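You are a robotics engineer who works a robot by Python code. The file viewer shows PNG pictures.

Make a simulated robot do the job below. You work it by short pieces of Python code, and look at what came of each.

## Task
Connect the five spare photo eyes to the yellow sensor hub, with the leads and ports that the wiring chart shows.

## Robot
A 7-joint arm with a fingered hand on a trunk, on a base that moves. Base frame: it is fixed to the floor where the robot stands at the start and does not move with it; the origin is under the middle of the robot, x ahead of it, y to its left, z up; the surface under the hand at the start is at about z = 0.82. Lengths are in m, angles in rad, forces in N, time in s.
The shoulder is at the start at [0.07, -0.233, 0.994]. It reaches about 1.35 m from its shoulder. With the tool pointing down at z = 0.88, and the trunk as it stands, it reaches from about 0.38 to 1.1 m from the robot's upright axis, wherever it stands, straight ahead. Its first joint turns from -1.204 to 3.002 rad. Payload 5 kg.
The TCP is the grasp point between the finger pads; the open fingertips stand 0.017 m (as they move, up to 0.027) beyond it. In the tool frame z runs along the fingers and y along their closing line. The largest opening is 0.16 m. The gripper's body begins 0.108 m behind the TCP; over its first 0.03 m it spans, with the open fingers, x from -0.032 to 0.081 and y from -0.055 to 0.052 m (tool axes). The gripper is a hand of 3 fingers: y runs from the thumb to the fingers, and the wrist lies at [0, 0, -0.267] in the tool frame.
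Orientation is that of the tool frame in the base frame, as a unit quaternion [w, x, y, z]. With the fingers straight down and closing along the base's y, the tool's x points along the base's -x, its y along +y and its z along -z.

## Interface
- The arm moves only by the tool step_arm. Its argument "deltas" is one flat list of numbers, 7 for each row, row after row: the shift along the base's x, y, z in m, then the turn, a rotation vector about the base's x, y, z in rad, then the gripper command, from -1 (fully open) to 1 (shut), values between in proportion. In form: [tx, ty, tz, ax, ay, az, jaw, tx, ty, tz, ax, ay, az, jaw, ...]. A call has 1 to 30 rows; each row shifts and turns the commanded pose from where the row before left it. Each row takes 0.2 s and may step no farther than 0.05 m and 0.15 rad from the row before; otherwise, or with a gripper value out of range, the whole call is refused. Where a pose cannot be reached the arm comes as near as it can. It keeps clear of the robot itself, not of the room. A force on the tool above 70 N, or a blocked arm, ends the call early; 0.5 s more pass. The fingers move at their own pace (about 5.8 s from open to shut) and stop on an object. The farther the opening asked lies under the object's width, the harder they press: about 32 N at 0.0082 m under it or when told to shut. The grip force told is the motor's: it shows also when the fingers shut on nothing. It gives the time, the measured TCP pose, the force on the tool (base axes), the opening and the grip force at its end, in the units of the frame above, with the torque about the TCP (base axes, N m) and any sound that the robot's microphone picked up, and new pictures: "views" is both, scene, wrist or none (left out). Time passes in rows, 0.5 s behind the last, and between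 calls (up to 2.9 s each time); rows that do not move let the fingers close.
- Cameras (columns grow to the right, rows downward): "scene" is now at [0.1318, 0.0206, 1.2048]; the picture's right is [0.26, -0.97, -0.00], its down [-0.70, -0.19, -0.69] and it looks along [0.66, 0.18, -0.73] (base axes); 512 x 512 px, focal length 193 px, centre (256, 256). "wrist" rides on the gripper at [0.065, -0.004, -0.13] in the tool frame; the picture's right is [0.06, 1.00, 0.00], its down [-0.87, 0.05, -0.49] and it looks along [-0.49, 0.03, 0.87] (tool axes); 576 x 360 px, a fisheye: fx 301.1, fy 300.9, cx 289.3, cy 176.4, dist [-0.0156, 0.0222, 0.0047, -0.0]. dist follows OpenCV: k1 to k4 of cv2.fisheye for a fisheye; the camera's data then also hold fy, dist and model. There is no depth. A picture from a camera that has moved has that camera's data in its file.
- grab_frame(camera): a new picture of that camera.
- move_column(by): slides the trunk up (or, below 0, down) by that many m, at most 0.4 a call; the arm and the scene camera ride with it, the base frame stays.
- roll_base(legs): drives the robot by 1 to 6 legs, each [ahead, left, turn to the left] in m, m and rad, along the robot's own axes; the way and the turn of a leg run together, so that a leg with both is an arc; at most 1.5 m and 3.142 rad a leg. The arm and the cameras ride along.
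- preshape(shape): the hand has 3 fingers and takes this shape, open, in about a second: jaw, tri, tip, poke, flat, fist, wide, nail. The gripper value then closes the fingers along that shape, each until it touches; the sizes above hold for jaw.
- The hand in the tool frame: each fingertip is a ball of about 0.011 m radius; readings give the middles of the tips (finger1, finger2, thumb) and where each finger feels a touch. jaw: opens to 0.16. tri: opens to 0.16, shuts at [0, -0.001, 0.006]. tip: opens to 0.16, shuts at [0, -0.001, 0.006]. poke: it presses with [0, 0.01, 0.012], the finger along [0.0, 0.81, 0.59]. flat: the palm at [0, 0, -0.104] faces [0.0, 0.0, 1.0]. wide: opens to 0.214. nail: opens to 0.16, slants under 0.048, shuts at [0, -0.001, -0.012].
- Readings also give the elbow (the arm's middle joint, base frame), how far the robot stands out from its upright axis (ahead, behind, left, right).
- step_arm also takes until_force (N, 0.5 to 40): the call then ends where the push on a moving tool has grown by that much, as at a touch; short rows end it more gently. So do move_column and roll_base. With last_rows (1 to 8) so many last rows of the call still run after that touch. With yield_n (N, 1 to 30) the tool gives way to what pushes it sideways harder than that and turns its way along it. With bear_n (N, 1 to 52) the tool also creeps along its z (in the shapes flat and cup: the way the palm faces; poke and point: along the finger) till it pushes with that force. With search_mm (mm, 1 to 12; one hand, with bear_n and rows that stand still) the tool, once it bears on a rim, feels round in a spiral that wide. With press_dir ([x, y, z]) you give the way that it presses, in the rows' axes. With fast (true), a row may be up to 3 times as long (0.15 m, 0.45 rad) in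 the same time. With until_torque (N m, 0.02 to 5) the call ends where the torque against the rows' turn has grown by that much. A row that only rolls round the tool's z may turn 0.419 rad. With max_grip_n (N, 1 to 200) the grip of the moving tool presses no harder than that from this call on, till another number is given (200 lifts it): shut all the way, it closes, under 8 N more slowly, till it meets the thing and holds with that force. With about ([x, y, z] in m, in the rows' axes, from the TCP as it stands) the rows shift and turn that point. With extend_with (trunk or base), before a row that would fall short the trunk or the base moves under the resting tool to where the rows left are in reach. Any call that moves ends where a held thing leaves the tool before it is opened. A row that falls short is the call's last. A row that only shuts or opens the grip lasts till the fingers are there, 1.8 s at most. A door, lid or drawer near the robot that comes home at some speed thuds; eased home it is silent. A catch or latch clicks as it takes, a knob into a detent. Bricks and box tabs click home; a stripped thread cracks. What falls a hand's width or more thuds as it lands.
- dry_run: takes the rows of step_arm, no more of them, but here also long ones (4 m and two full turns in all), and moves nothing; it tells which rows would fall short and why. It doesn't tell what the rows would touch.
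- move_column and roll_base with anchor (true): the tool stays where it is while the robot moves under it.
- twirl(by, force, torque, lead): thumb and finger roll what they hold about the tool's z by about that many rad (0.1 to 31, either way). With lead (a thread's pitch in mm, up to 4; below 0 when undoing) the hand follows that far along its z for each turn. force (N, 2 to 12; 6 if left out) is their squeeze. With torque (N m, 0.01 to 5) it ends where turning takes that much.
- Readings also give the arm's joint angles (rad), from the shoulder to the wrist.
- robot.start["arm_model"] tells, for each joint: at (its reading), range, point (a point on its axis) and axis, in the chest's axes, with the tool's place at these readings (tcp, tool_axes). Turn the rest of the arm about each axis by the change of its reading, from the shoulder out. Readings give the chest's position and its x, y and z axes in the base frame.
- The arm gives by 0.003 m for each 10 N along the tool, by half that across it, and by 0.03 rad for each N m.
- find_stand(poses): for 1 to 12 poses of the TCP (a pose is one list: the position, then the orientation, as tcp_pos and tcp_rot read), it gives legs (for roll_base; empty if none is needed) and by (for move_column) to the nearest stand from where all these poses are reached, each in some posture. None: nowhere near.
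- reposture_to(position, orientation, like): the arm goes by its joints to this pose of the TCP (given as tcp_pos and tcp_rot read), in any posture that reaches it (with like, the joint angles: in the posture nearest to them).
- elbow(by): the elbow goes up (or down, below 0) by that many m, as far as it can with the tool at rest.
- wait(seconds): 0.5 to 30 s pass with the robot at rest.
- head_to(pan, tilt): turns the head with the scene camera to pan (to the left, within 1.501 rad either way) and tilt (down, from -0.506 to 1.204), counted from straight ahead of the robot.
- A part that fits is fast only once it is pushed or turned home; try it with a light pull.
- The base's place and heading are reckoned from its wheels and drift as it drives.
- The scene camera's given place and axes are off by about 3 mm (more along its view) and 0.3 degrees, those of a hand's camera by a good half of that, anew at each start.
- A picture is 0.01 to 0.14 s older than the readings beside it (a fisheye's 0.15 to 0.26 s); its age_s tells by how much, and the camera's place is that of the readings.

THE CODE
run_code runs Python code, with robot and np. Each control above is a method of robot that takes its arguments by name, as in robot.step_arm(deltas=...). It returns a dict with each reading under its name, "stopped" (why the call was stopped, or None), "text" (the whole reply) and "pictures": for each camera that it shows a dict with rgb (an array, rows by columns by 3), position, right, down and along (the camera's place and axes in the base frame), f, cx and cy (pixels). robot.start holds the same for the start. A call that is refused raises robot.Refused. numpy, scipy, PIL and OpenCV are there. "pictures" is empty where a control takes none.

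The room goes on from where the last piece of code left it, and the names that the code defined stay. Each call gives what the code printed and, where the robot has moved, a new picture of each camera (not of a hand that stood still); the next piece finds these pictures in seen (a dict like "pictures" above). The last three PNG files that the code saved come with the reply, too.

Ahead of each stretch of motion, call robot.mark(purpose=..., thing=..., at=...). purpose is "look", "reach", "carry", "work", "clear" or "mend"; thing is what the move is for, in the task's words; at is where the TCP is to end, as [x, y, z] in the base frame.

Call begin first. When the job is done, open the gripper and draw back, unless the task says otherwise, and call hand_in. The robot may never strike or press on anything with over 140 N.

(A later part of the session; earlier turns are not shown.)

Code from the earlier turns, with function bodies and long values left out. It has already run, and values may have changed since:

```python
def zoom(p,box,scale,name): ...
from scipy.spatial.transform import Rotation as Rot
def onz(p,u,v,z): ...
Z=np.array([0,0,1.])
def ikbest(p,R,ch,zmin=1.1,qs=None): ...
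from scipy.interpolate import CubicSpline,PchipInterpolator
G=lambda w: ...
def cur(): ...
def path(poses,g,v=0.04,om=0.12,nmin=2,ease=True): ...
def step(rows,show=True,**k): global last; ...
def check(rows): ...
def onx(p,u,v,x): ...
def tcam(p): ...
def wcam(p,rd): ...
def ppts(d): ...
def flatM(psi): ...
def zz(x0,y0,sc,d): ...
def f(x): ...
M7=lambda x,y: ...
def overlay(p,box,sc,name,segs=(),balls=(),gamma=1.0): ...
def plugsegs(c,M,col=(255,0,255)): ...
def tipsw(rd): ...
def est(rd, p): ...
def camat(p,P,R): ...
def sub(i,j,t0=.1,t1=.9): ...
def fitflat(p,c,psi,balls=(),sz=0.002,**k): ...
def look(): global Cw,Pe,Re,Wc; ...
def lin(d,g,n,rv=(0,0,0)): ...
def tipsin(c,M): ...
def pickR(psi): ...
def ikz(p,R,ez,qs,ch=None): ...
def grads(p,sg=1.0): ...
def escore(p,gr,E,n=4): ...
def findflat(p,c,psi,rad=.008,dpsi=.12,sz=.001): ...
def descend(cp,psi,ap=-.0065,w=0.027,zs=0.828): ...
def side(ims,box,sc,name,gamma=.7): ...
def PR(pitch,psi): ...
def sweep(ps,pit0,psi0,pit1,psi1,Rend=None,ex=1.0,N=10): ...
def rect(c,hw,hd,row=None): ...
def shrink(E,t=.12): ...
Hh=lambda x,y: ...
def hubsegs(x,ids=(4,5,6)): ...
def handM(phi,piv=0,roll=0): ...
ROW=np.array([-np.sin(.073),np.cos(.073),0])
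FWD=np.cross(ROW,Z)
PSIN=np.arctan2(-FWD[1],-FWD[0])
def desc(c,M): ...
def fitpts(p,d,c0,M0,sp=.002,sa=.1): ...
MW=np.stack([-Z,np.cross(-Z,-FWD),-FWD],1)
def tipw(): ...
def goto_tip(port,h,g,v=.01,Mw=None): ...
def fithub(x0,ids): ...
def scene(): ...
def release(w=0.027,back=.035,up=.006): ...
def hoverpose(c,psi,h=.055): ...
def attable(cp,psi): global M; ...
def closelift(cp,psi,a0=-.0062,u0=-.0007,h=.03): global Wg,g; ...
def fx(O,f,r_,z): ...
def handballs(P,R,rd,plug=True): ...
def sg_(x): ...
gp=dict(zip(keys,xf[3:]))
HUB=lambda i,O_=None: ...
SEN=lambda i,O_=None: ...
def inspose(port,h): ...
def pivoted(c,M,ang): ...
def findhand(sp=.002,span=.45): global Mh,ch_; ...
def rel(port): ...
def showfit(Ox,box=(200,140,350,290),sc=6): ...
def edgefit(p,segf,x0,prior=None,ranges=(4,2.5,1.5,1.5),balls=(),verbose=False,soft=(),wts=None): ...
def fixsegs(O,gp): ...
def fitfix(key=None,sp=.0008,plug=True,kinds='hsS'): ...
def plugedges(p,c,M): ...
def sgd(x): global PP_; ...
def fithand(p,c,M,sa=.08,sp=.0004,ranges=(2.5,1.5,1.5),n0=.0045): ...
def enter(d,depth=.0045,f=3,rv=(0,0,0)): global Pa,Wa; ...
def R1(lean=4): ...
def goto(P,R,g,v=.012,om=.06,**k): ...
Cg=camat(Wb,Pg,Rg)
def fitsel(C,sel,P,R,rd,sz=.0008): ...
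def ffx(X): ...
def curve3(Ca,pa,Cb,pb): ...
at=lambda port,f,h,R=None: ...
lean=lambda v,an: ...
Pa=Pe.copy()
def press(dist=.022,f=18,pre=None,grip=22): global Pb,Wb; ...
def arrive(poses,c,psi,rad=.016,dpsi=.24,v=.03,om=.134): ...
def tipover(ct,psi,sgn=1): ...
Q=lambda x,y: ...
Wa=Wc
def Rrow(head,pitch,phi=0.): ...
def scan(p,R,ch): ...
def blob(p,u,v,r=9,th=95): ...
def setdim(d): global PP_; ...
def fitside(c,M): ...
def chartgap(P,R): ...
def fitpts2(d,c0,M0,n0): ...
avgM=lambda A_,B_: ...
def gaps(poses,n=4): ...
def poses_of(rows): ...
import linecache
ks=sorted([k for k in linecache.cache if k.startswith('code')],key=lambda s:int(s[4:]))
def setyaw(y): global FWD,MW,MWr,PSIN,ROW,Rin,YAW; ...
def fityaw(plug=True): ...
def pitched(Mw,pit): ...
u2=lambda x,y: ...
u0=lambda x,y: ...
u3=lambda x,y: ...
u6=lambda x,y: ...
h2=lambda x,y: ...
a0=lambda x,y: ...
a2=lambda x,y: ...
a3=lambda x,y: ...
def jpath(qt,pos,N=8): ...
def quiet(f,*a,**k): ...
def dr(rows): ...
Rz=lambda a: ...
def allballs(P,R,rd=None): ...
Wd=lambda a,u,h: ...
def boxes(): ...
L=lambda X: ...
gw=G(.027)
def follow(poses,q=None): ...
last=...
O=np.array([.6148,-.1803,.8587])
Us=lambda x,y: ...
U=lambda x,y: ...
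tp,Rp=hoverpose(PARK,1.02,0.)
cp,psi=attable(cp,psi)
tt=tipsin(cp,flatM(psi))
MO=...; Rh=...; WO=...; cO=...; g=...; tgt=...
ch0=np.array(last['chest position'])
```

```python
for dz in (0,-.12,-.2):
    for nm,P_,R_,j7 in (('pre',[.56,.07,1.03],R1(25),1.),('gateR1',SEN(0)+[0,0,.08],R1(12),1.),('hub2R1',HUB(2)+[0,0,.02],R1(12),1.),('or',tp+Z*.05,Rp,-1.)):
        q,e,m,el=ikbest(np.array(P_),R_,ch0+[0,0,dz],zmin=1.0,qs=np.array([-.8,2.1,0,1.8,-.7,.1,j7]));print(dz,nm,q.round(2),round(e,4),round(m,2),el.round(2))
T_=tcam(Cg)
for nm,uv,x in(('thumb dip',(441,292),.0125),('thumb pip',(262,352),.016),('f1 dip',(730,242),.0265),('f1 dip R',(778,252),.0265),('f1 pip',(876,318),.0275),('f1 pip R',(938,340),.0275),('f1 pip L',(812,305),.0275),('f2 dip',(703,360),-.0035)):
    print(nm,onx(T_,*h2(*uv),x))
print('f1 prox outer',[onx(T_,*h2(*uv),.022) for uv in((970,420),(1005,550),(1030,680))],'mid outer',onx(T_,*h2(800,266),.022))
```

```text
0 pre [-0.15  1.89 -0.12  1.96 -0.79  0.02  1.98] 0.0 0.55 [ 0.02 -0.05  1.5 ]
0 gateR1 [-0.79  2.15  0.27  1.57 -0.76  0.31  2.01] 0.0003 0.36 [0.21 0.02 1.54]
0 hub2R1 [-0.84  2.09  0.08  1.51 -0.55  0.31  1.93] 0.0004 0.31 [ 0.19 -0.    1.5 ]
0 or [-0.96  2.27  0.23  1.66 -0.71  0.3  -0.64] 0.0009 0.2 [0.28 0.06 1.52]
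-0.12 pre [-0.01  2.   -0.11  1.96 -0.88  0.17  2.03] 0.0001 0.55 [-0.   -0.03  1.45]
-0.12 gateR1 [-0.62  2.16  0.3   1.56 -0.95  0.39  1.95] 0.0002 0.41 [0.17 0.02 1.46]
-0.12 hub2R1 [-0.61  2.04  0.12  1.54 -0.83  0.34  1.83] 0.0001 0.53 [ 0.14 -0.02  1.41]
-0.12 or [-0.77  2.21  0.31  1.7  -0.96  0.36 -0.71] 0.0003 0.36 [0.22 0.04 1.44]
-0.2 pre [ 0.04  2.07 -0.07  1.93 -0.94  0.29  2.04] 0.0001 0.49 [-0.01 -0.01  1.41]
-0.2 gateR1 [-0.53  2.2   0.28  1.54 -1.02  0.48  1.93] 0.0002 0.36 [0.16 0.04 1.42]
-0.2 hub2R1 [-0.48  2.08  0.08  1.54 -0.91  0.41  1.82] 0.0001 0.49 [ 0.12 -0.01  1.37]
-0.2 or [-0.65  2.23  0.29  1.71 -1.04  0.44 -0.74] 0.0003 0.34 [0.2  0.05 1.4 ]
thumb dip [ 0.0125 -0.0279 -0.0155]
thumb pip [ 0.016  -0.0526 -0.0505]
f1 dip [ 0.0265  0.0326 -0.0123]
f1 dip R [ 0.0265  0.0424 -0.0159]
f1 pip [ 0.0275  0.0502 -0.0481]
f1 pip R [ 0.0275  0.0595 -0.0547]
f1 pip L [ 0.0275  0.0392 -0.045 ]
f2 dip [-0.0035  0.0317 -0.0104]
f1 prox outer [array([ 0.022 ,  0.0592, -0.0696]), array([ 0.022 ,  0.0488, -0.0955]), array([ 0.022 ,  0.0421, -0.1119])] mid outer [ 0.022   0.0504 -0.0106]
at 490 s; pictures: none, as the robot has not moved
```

```python
last=robot.move_column(by=-.2,anchor=True);print(last['stopped'],last['tcp_pos'],last['joint angles'],last['elbow'],last['width']);look()
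tgt,Rh=inspose(SEN(0),.022);Rh4=Rot.from_rotvec(ROW*.1).as_matrix()@Rh
ps=sweep([[.50,.07,.905],[.56,.075,.955],tgt-FWD*.025+ROW*.01],0,psi,np.pi/2-.1,PSIN+2*np.pi,Rend=Rh4@Rz(.05),ex=1.,N=12)
rows=path(ps,g,v=.02,om=.11);print(len(rows));gaps(poses_of(rows))
if check(rows+lin(FWD*.025-ROW*.01-Z*.03,g,2)):
    step(rows);look();S=scene();zoom(S,(280,140,420,280),7,'a.png');side([WO,Wc],(235,135,325,245),7,'b.png')
```

```text
None [0.4743, 0.0423, 0.8484] [-0.326, 2.192, -0.145, 1.885, -0.888, 0.398, -1.765] [0.0956, 0.0315, 1.4364] 0.0117
19
[('bench', (0.0309, 0, 15)), ('boots1', (0.0399, 18, 20)), ('plugs1', (0.0409, 18, 20)), ('sen0', (0.0422, 18, 15))]
t: 498.6
tcp_pos: [0.6493, 0.0472, 0.9613]
tcp_rot: [0.031, 0.748, 0.109, 0.654]
wrist_force: [-0.9, -0.3, 0.7]
moment: [0.02, 0.02, -0.04]
width: 0.0117
finger_force: 6.3
fingertips: [[0.0153, 0.0156, -0.012], [-0.0149, 0.016, -0.0116], [-0.0005, -0.0175, -0.0147]]
touch: [-, [-0.0128, 0.007, -0.0115], [-0.0033, -0.0093, -0.0135]]
joint angles: [-0.627, 2.351, -0.684, 1.944, 1.225, -0.421, -3.016]
elbow: [0.2029, 0.0799, 1.4302]
joints allow a turn about the tool's z of: [6.283, 0.0]
chest position: [-0.1164, 0.7183, 1.1424]
at 499 s; pictures: scene, wrist, a.png, b.png
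```

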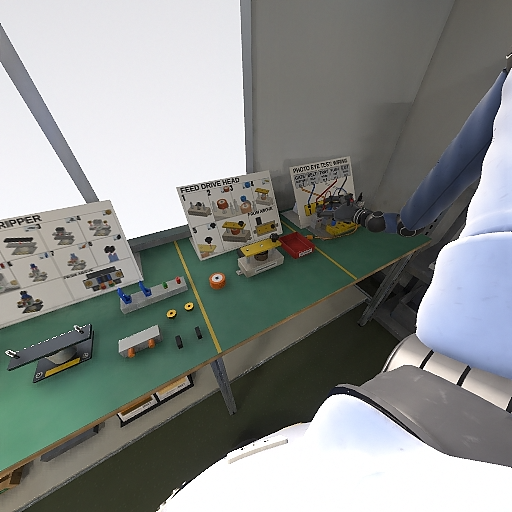

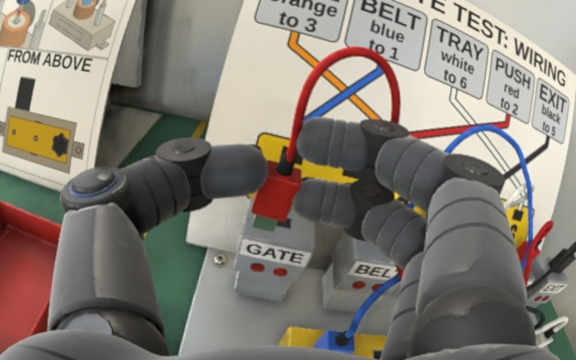

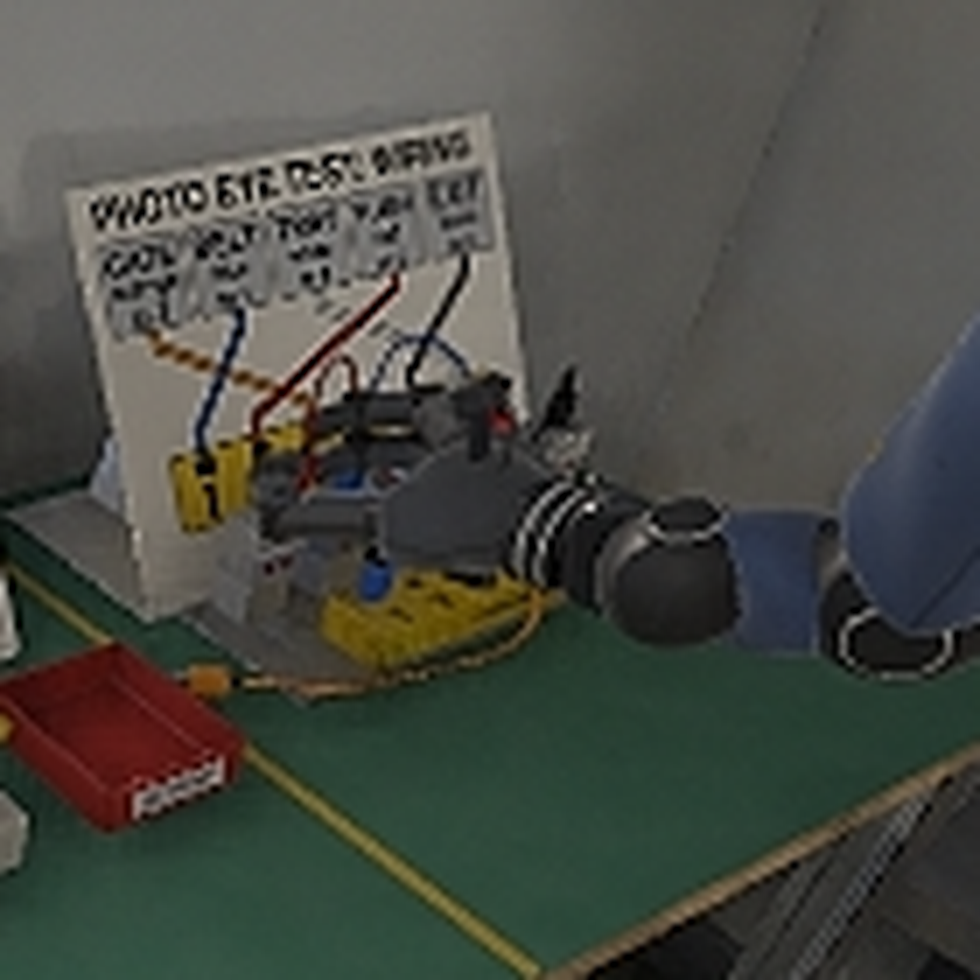

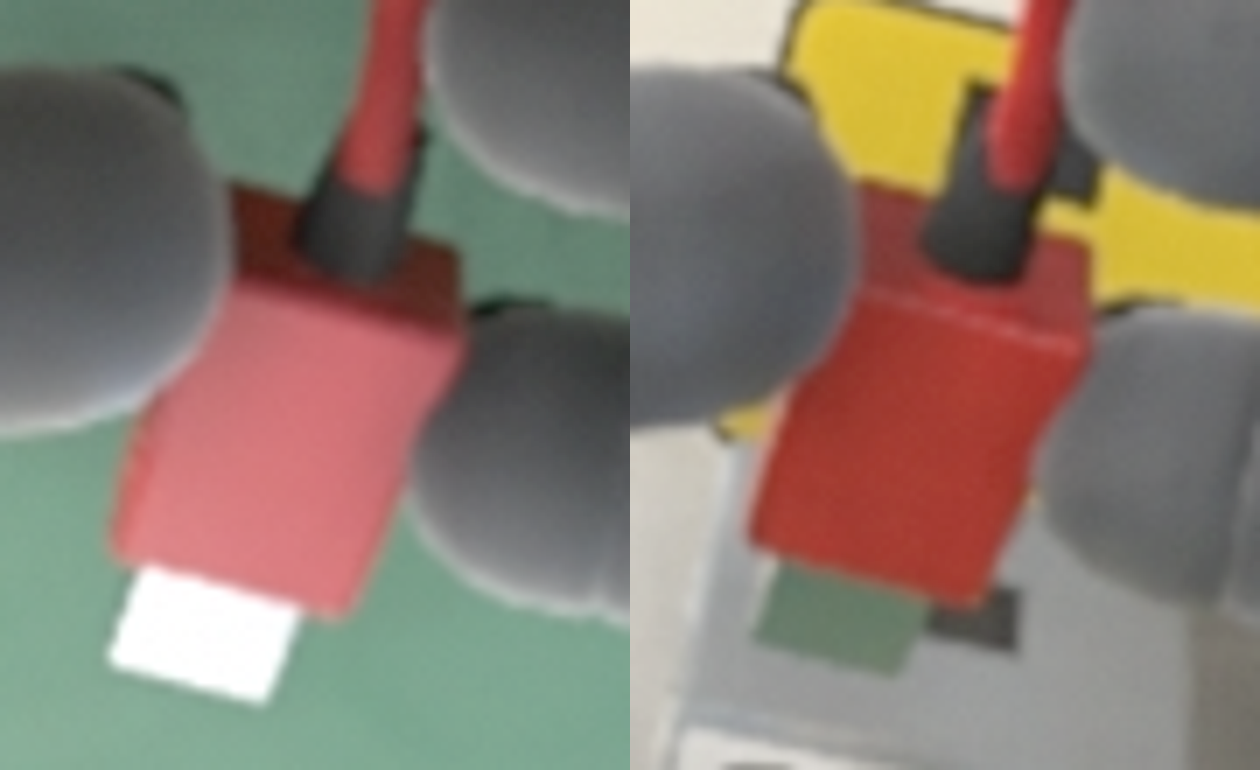

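```python
ch_,Mh=fitpts2(zz(235,135,7,dict(Frt=(115,545),Flt=(352,612),Blt=(460,350),Blb=(463,240),Trt=(121,640),Tlt=(272,681))),cO,MO,.0045);desc(ch_,Mh)
pc=onz(Cw,235+388/7-.5,135+657/7-.5,SEN(0)[2])-SEN(0);print('port near right corner',pc@FWD,pc@ROW)
O_=O.copy();O=O+FWD*(pc@FWD+.0045)+ROW*(pc@ROW+.0065)
Ox=fitfix(('s',0),sp=.0015);d=rel(SEN(0,Ox));O=np.r_[Ox[:2],.8587]
t_,R_=inspose(SEN(0,Ox),.006);P0,R0=cur();tipT=ch_+Mh[:,0]*.0249
for rl in (0,.02,.04,.06):
    R2_=R_@Rz(rl);t_=SEN(0,Ox)+Z*.006-R2_@tipT
    rows=path([(P0+t_-Pe+Z*.01-FWD*.004,R2_@Re.T@R0),(P0+t_-Pe,R2_@Re.T@R0)],g,v=.009,om=.06)
    if check(rows+lin([0,0,-.014],g,1)):break
print(rl);gaps(poses_of(rows)+[(t_-Z*.012,R2_)])
step(rows,show=False);look();print(last['stopped'],last['wrist_force'],last['joint angles'])
ch_,Mh=fithand(Wc,ch_,Mh,sp=.0004,sa=.06,ranges=(2,1.5,1.2));desc(ch_,Mh)
Ox=fitfix(('s',0),sp=.0015);d=rel(SEN(0,Ox));showfit(Ox,(200,130,360,300),5)
```

```text
res [-0.8  0.5 -0.1  0.   0.1 -0.1  0.4 -0.  -0.  -0.1  0.4 -0.2]
c [-0.0142 -0.0036 -0.007 ] tip [-0.0382 -0.0093 -0.004 ] yaw 13.4 pivot 7.0 roll 1.4
  tips in plug [-0.0335 -0.0119  0.0006 -0.0044 -0.0193  0.0036 -0.011   0.0166  0.0068] touch [array([-0.0043, -0.0101,  0.0038]), array([-0.01  ,  0.008 ,  0.0055])]
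port near right corner -0.0037317428090119613 -0.006902035399800887
n 14 rms 0.33
O [ 0.6159 -0.1804  0.8585]
tip-port fwd,row,up [-0.0266  0.0125  0.0211] tilt fwd,row [-1.2  2.3]
0
[('plugs1', (0.008, 5, 21)), ('sen0', (0.0121, 5, 15)), ('boots1', (0.0128, 5, 21)), ('sen1', (0.0186, 5, 20))]
None [-0.1, 0.2, 0.7] [-0.74, 2.368, -0.637, 1.861, 1.285, -0.463, -3.023]
n 25 rms 0.39
c [-0.0137 -0.0038 -0.0072] tip [-0.0378 -0.0097 -0.0051] yaw 13.9 pivot 5.0 roll 1.0
  tips in plug [-0.0331 -0.0119  0.0017 -0.0039 -0.0196  0.0037 -0.0101  0.0164  0.0069] touch [array([-0.0034, -0.0108,  0.0041]), array([-0.0092,  0.0077,  0.0061])]
n 21 rms 0.22
O [ 0.6165 -0.181   0.8582]
tip-port fwd,row,up [-0.0017  0.0002  0.0069] tilt fwd,row [-1.8  0.2]
at 500 s; pictures: scene, wrist, a.png
```

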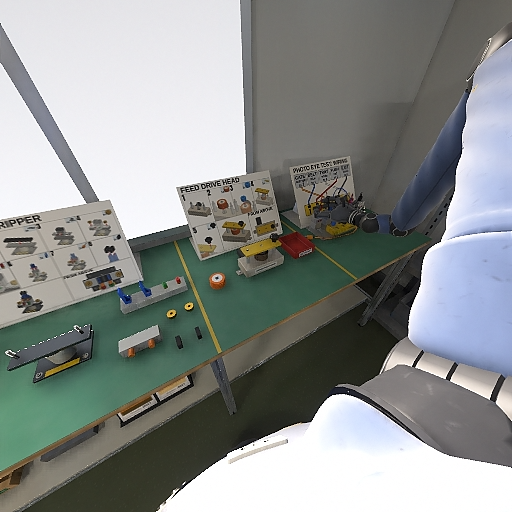

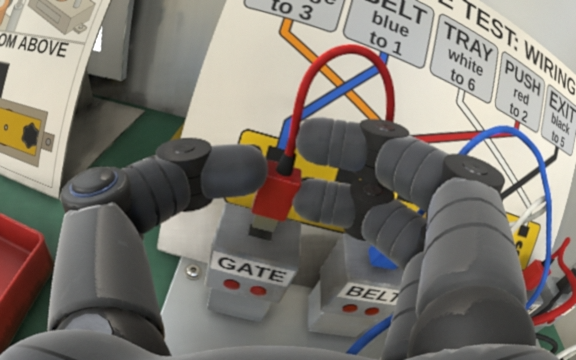

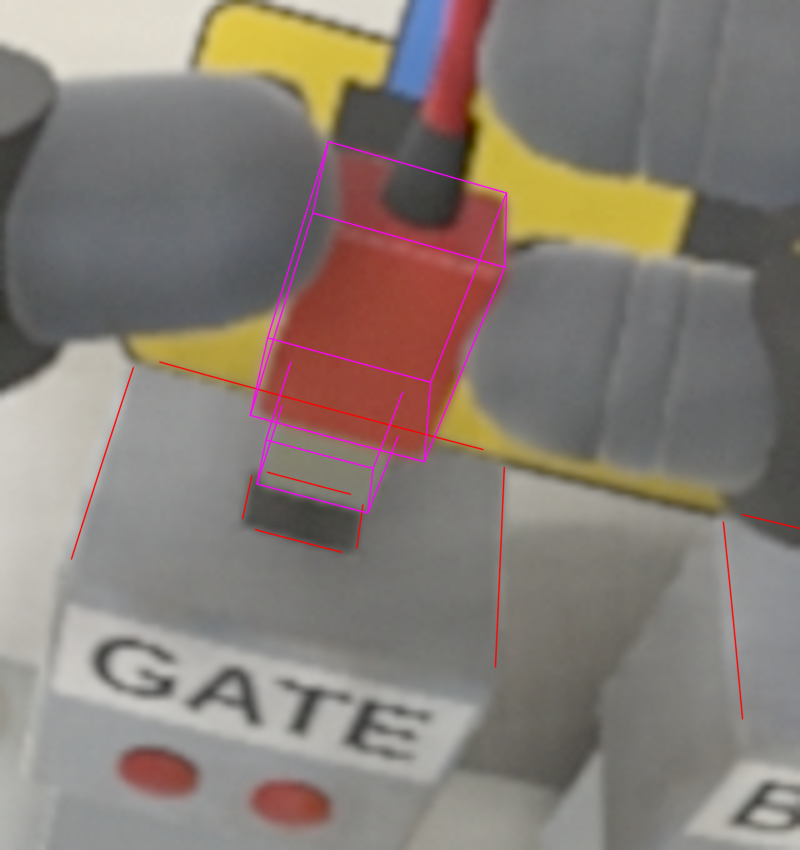

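```python
d[0]=-.001
enter(d,depth=.005)
if Pa[2]-Pe[2]>.009:
    Pb=Pe.copy();Wb=Wc
    step(lin([0,0,0],g,1)+lin([0,0,-.0045],g,4),max_grip_n=12,show=False);look();print(last.get('heard'),last['wrist_force'],Pe-Pb,Pe);rel(SEN(0,Ox))
    side([Wa,Wb,Wc],(215,140,320,270),4,'b.png',.6)
```

```text
stopped in row 13: the force on the tool changed by as much as was asked; the commanded pose now lies on the row's line, as far along as the tool got [-0.1, 0.6, 0.9] 0.0117 moved [ 0.0016  0.0004 -0.0084] [0.6777 0.0377 0.938 ]
at 503 s; pictures: scene, wrist, b.png
```

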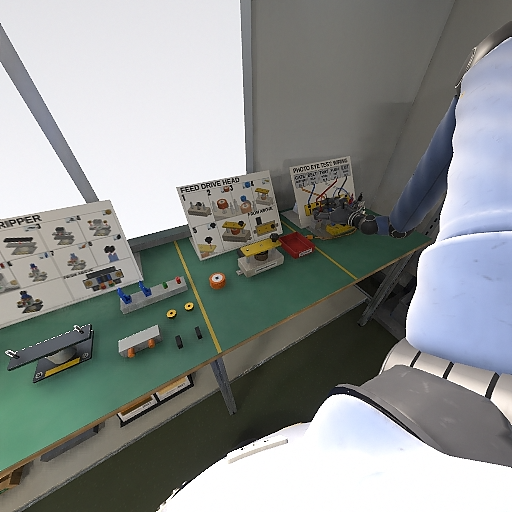

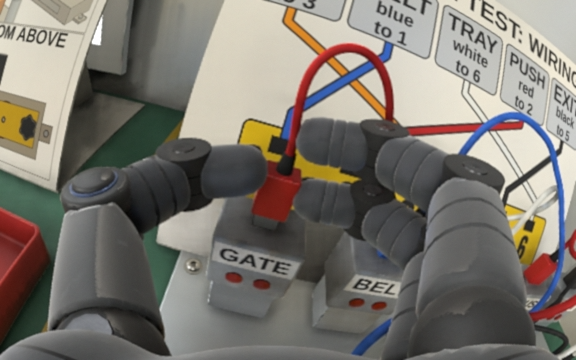

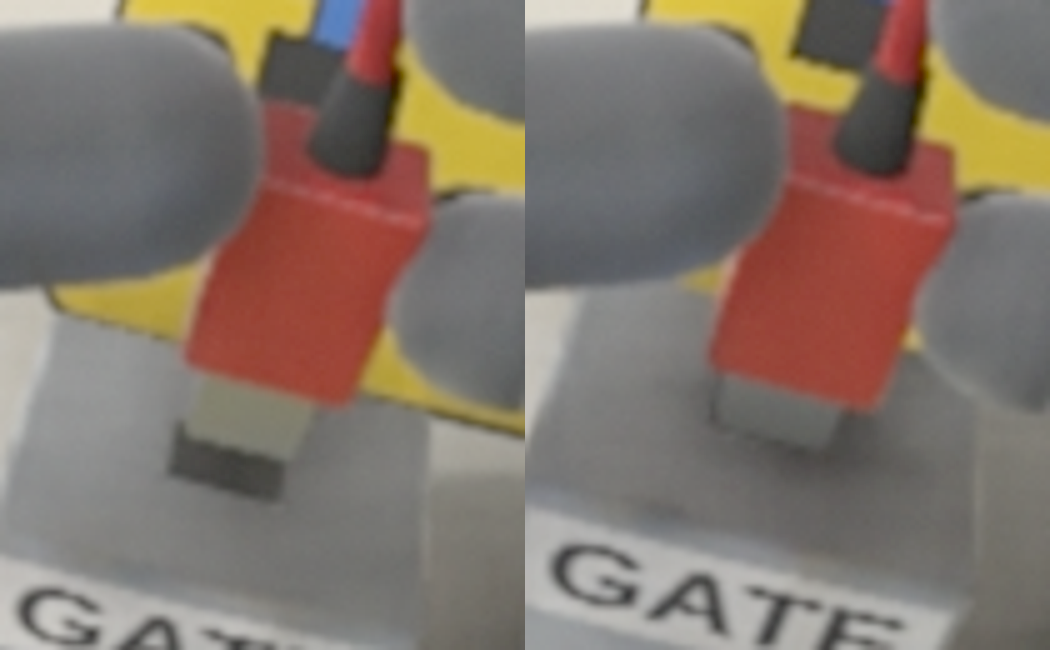

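```python
Pb=Pe.copy();Wb=Wc
step(lin(ROW*.0004+FWD*.0003,g,1)+lin([0,0,-.006],g,5),max_grip_n=12,show=False);look();print(last.get('heard'),last['wrist_force'],Pe-Pb,Pe);rel(SEN(0,Ox))
side([Wa,Wb,Wc],(215,140,320,270),4,'b.png',.6)
```

```text
None [0.1, -0.2, 6.5] [-0.0003  0.0018 -0.0049] [0.6774 0.0395 0.9331]
tip-port fwd,row,up [-0.0002  0.0024 -0.0064] tilt fwd,row [-1.9  0.3]
at 505 s; pictures: scene, wrist, b.png
```

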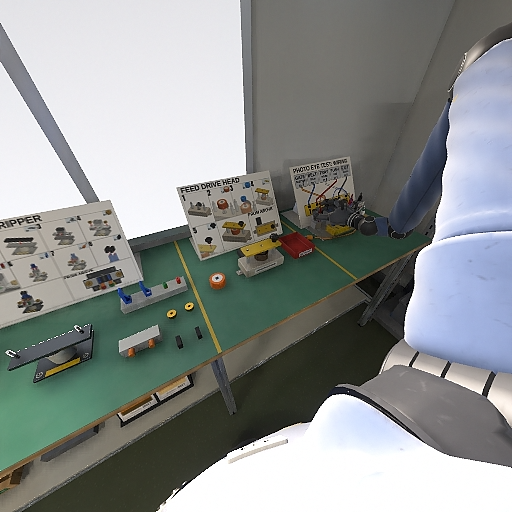

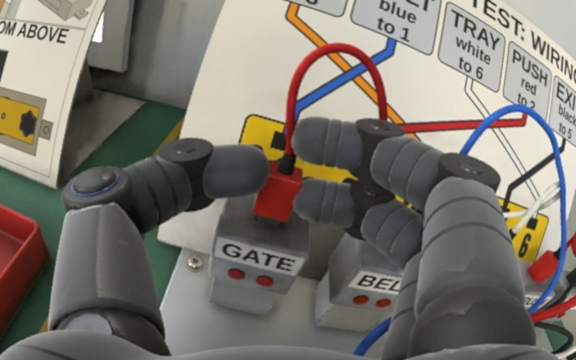

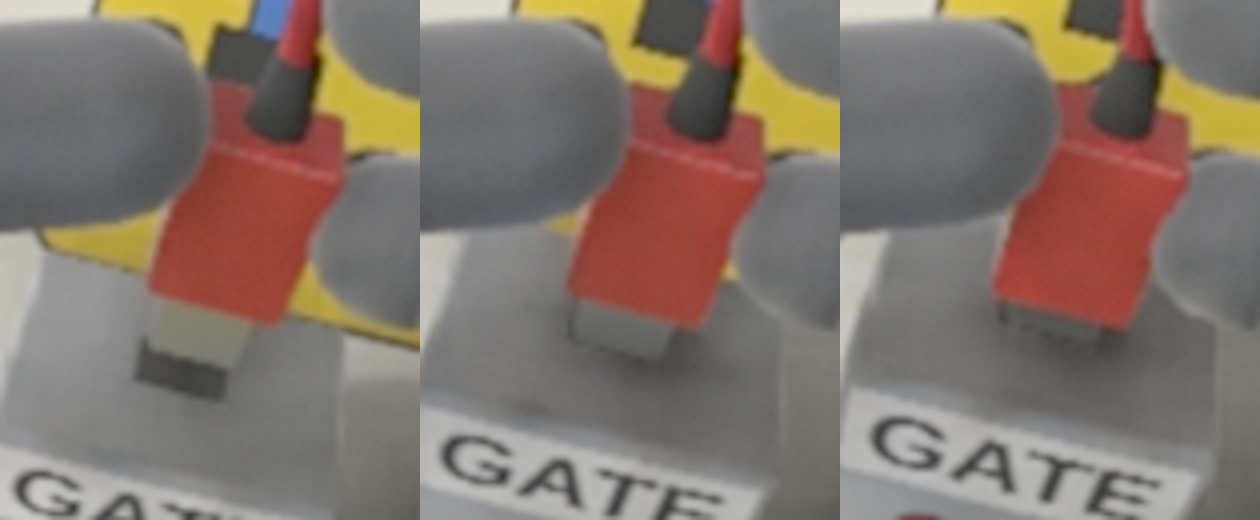

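```python
Og=Ox.copy()
robot.mark(purpose='clear',thing='red plug standing on its rest',at=list(Pe-FWD*.075+Z*.04+ROW*.008))
rows=lin([0,0,.002],G(.022),2)+lin(-FWD*.008+Z*.002,G(.024),2)+lin(-FWD*.022+Z*.008,gw,2)+lin(-FWD*.045+Z*.03+ROW*.008,gw,3,rv=Re[:,2]*.15)
if check(rows):
    step(rows,show=False);look();print(last['stopped'],Pe);Cq=Cw
    zoom(Wc,(150,0,576,340),3,'a.png');S=scene();Sq=S;zoom(S,(290,160,380,250),11,'b.png')
```

```text
None [0.6025 0.0402 0.9735]
at 507 s; pictures: scene, wrist, a.png, b.png
```

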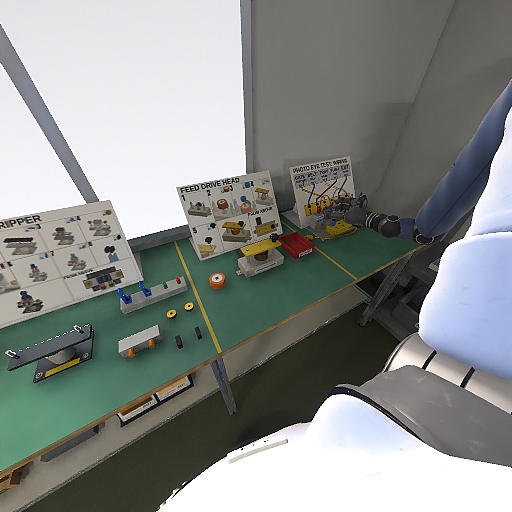

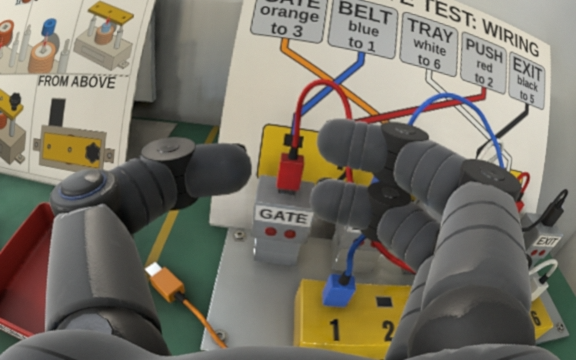

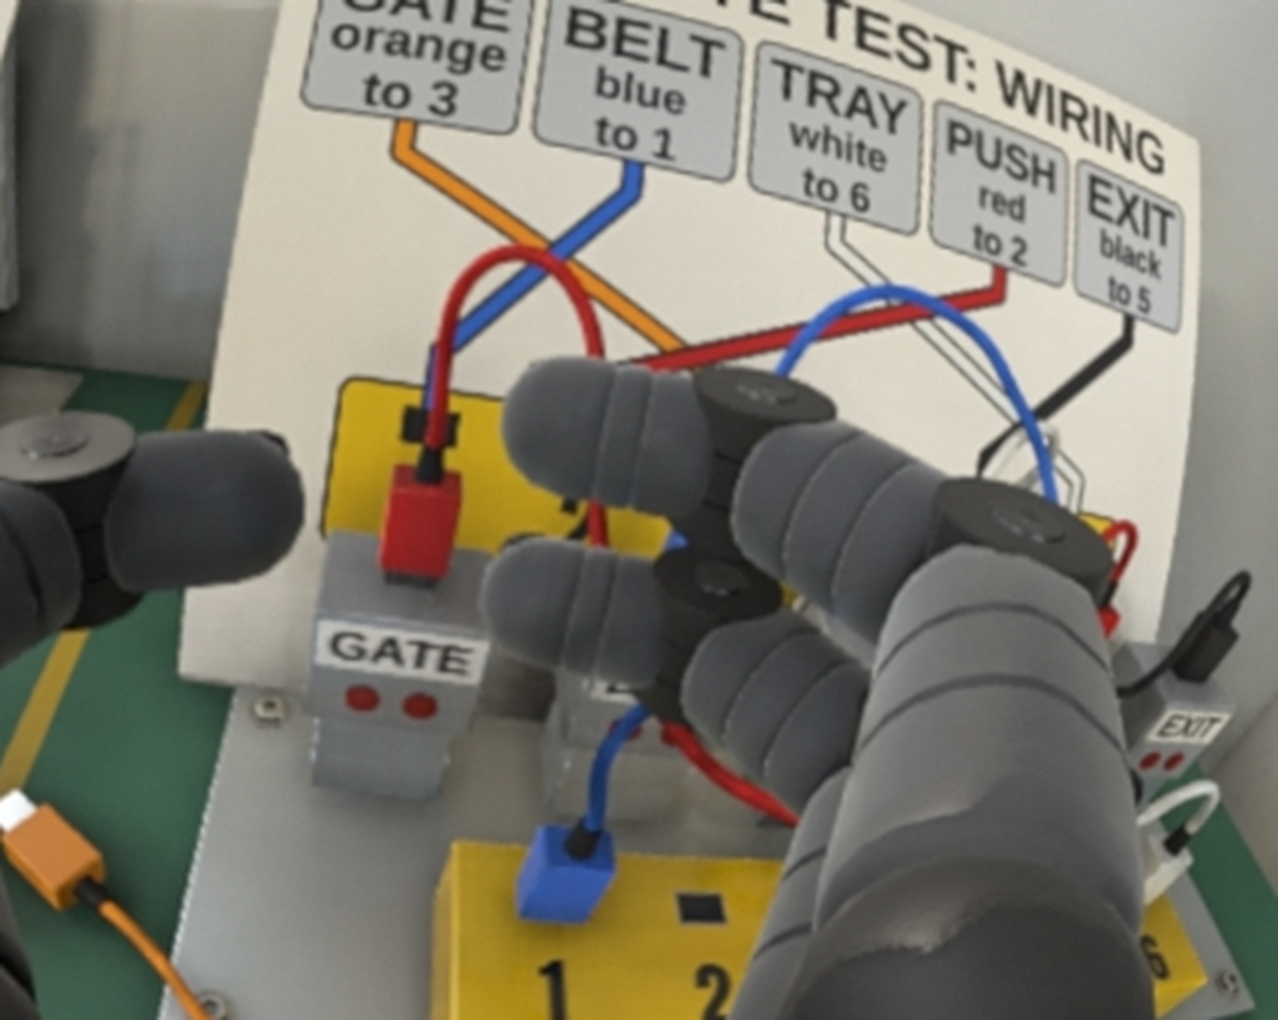

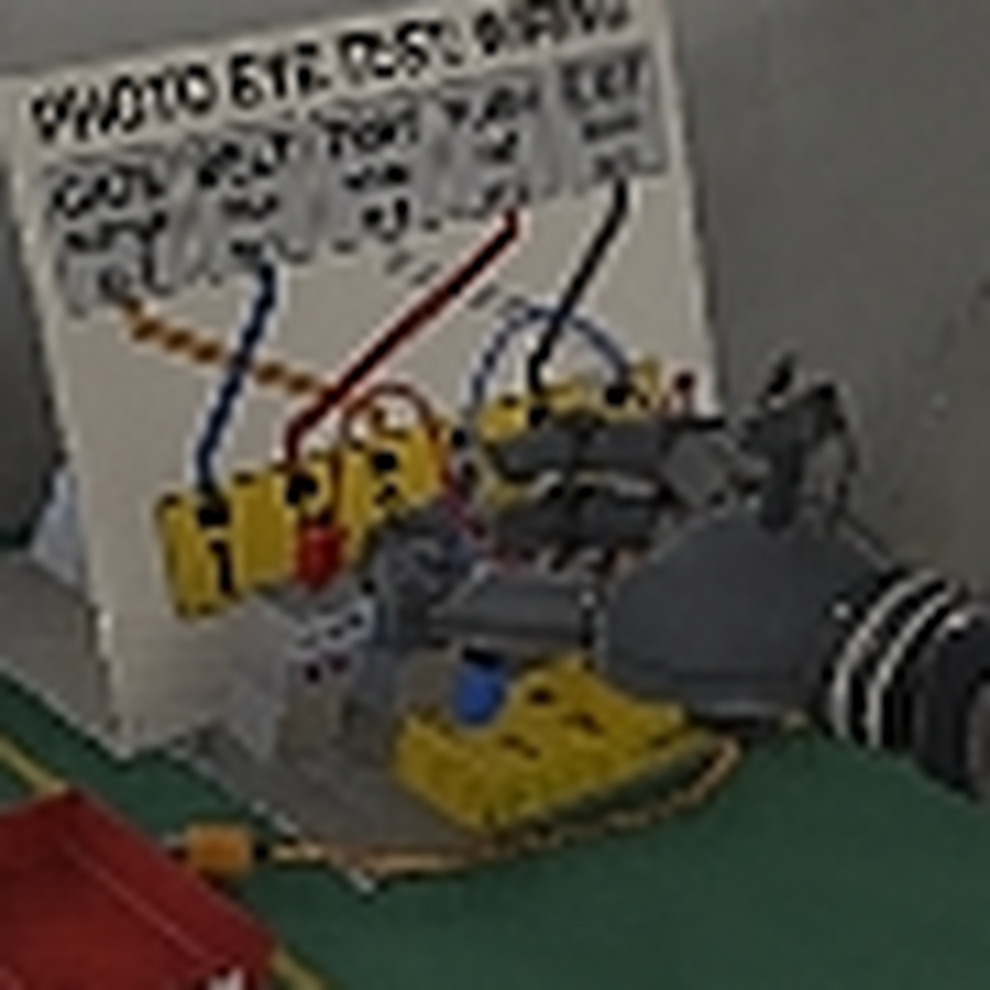

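```python
BC=np.array([0,-.0007,.0057]);Rg_=R1(7)
grasp=SEN(0,Og)+Z*.0235-Rg_@BC;hov=grasp+ROW*.03+Z*.025
robot.mark(purpose='reach',thing='red plug, from above',at=list(grasp))
w1=([.555,.10,.985],PR(1.05,2.4))
Pq=PchipInterpolator([0,.45,.8,1],np.array([w1[0],[.565,.15,.975],[.64,.135,.965],hov]))
ps2=[(Pq(t),PR(1.05+(.12-1.05)*min(1,t*1.3),2.4+(-1.86-2.4)*min(1,t*1.12))) for t in np.linspace(0,1,15)[1:]];ps2[-1]=(hov,Rg_)
rows1=path([w1],gw,v=.025,om=.13);rowsA=path([w1]+ps2,gw,v=.025,om=.134)
opened=dict(fingertips=[[.015,.091,.006],[-.015,.091,.006],[0,-.092,.005]]);tipd=dict(fingertips=[[.015,.026,.006],[-.015,.026,.006],[0,-.027,.005]])
pa_=poses_of(rowsA);print(len(rows1),len(rowsA));gaps(pa_[len(rows1):-10],3)
def gaps_rd(poses,rd,n=4):
    global last
    k=last;last=dict(last,**rd)
    try:return gaps(poses,n)
    finally:last=k
g1=gaps_rd(pa_[len(rows1)-1:-12],opened);g2=gaps_rd(pa_[-12:]+[(grasp,Rg_)],tipd)
print('hairpin gap',min(np.linalg.norm(b[0]-(SEN(0)+Z*h))-b[1] for P_,R_ in pa_[len(rows1)-1:-12] for b in allballs(P_,R_,opened) for h in(.03,.06,.09)))
if g1>.01 and check(rowsA+lin(grasp-hov,gw,1)):
    step(rows1,show=False);last=robot.preshape(shape='tip')
    rows=path(ps2,G(.03),v=.025,om=.134);print(len(rows))
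    if check(rows):
        step(rows);look();Ox=fitfix(('s',0),sp=.003,plug=False);Ct=Cw
        overlay(Cw,(200,90,380,300),5,'a.png',plugsegs(SEN(0,Ox)+[0,0,.0178],MW)[:12]+[(e[0],e[1],(255,0,0)) for k,e in fixsegs(Ox,gp)],gamma=.8)
```

```text
9 40
[('tray', (0.0889, 3, 20)), ('sen0', (0.0973, 20, 35)), ('chart', (0.1059, 20, 17))]
[('tray', (0.0451, 5, 15)), ('hub', (0.0748, 0, 0)), ('knob', (0.0754, 14, 20)), ('bench', (0.0766, 3, 20))]
[('sen0', (0.011, 12, 30)), ('chart', (0.0328, 12, 20)), ('sen1', (0.0347, 12, 15)), ('plugs1', (0.0434, 12, 15))]
hairpin gap 0.0510209592322318
34
t: 518.2
tcp_pos: [0.6675, 0.066, 0.9539]
tcp_rot: [0.042, 0.677, 0.733, 0.043]
wrist_force: [0.7, 0.3, -0.6]
moment: [-0.02, 0.0, 0.01]
width: 0.0304
finger_force: 0.0
fingertips: [[0.0147, 0.0248, 0.0059], [-0.0148, 0.0264, 0.0054], [-0.0005, -0.0275, 0.0043]]
joint angles: [-0.565, 2.316, 0.195, 1.557, -0.93, 0.559, 2.021]
elbow: [0.1963, 0.0854, 1.4482]
joints allow a turn about the tool's z of: [1.047, -5.236]
chest position: [-0.1144, 0.7172, 1.1435]
n 91 rms 0.43
O [ 0.6164 -0.1816  0.8587]
at 518 s; pictures: scene, wrist, a.png
```

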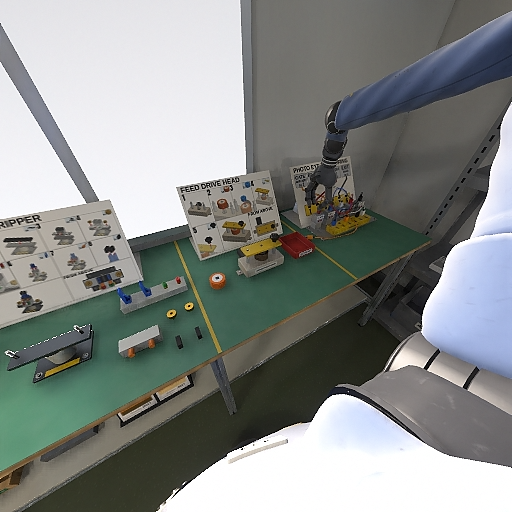

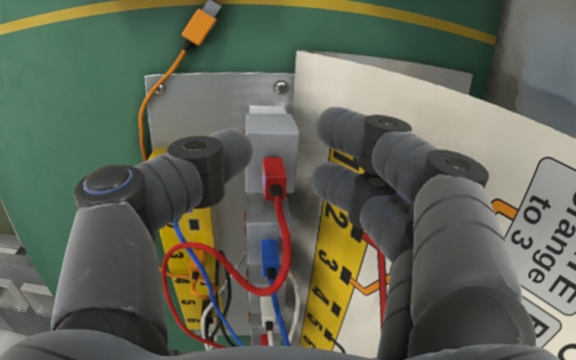

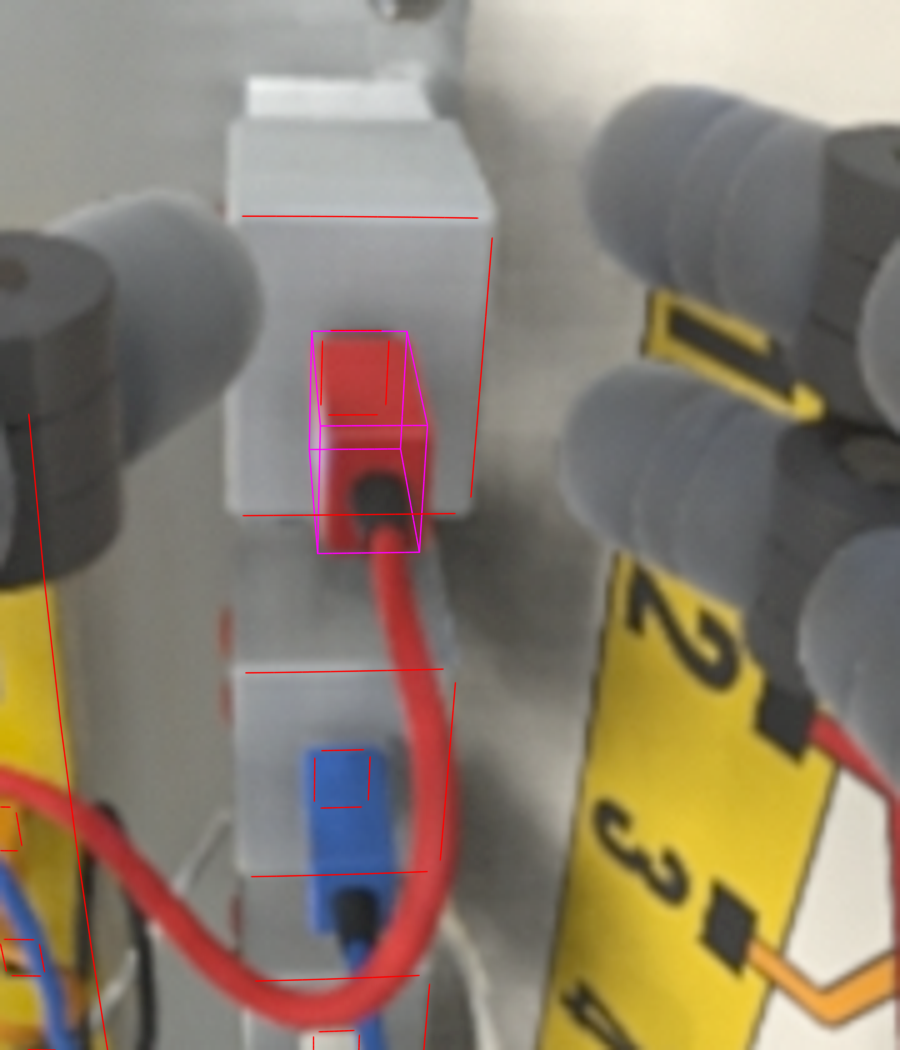

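```python
ctr=SEN(0,Ox)+FWD*.0008+Z*.0238
P0,R0=cur();dP=P0-Pe;t_=ctr-Rg_@BC
rows=path([(t_+dP+ROW*.006+Z*.009,Rg_@Re.T@R0),(t_+dP,Rg_@Re.T@R0)],G(.026),v=.01,om=.06)
step(rows,show=False);look();print(last['stopped'],last['wrist_force'],Pe)
Ox=fitfix(None,sp=.002,plug=False)
Mt=Rot.from_rotvec(ROW*.035).as_matrix()@MW;cw=SEN(0,Ox)+FWD*.0007+Z*.0178
overlay(Cw,(215,100,345,220),7,'a.png',plugsegs(cw,Mt)[:12],gamma=.8);print(tipsin(cw,Mt),last.get('touch'))
```

```text
None [0.2, 0.6, 0.1] [0.6668 0.0377 0.9325]
n 94 rms 0.49
O [ 0.6137 -0.1806  0.857 ]
[[-0.0127  0.0153 -0.0244]
 [-0.0123 -0.0146 -0.0255]
 [-0.0058  0.0007  0.0243]] None
at 520 s; pictures: scene, wrist, a.png
```

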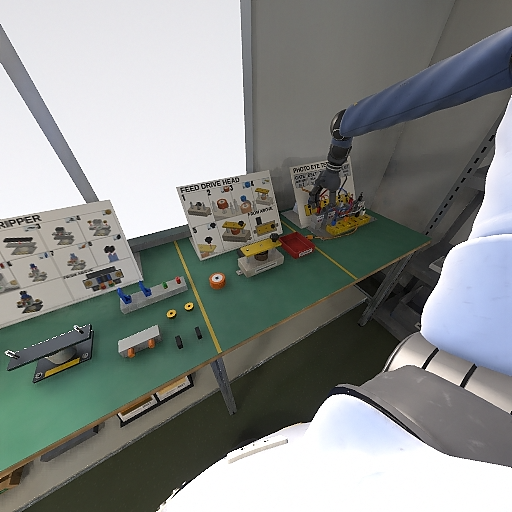

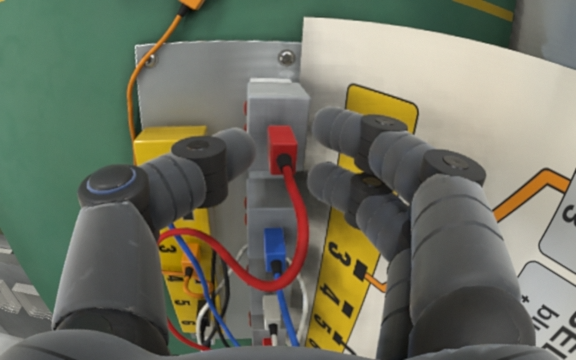

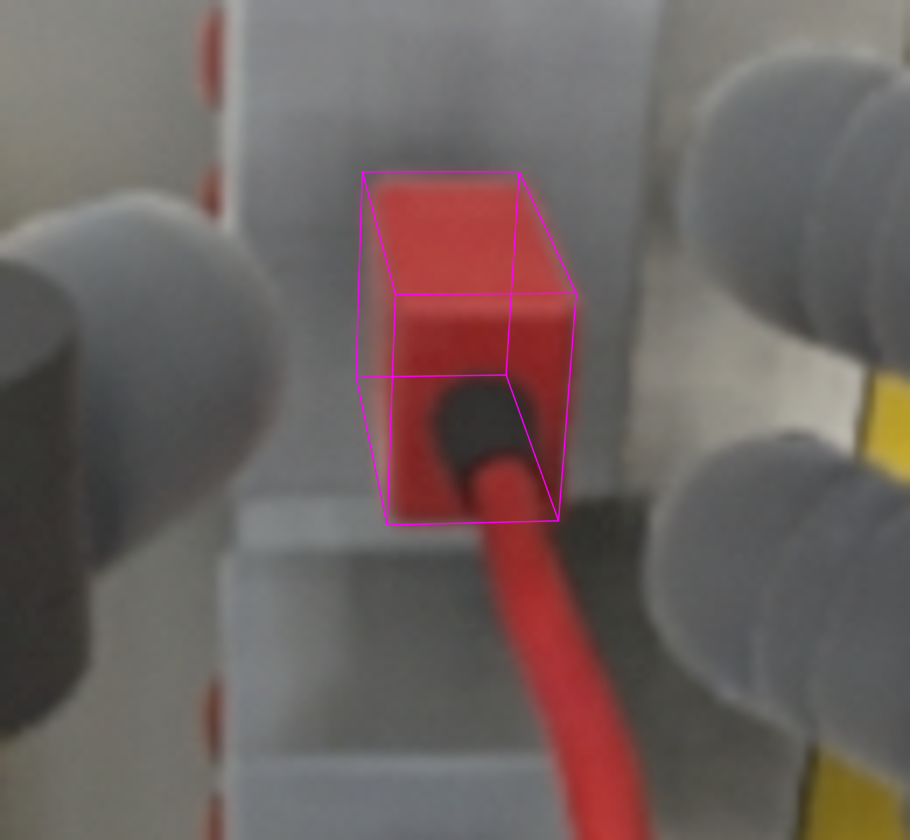

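```python
Wa=Wc;g=1.0
step(lin([0,0,-.0022]-ROW*.0004,G(.016),2)+lin([0,0,0],g,5),max_grip_n=14,show=False);look();Wb=Wc;Cg2,Pg2,Rg2,Lg2=Cw,Pe.copy(),Re.copy(),last
print(last['width'],last.get('touch'),last['wrist_force'],Pe,last.get('heard'))
Og2=fitfix(('s',0),sp=.002,plug=False)
if last.get('touch') and all(t is not None for t in last['touch']) and last['width']>.003:
    robot.mark(purpose='carry',thing='red lead to hub port 2',at=list(HUB(2)+[0,0,.04]))
    step(lin([0,0,.012],g,5)+lin([0,0,.016],g,3),until_force=14,show=False);look();print(last['stopped'],last['width'],last.get('touch'),last['wrist_force'],Pe)
    Cl2=Cw;Ol2=fitfix(('s',0),sp=.002,plug=False)
side([Wa,Wb,Wc],(240,95,330,205),5,'a.png',.8)
S=scene();Sl2=S;zoom(S,(295,170,385,250),11,'b.png');zoom(Wc,(100,60,400,360),3.4,'c.png')
```

```text
0.0066 [[0.0078, 0.0071, 0.0055], [-0.0103, 0.006, 0.0065], [-0.0004, -0.0072, 0.0056]] [0.5, -0.5, -0.5] [0.6671 0.037  0.9293] None
n 67 rms 0.49
O [ 0.6135 -0.1804  0.858 ]
None 0.0046 [[0.0069, 0.009, 0.0047], [-0.0106, 0.006, 0.0063], [-0.001, -0.0049, 0.0056]] [0.1, 0.1, 0.5] [0.6669 0.0361 0.9575]
n 79 rms 0.41
O [ 0.6155 -0.1817  0.8564]
at 524 s; pictures: scene, wrist, a.png, b.png, c.png
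```

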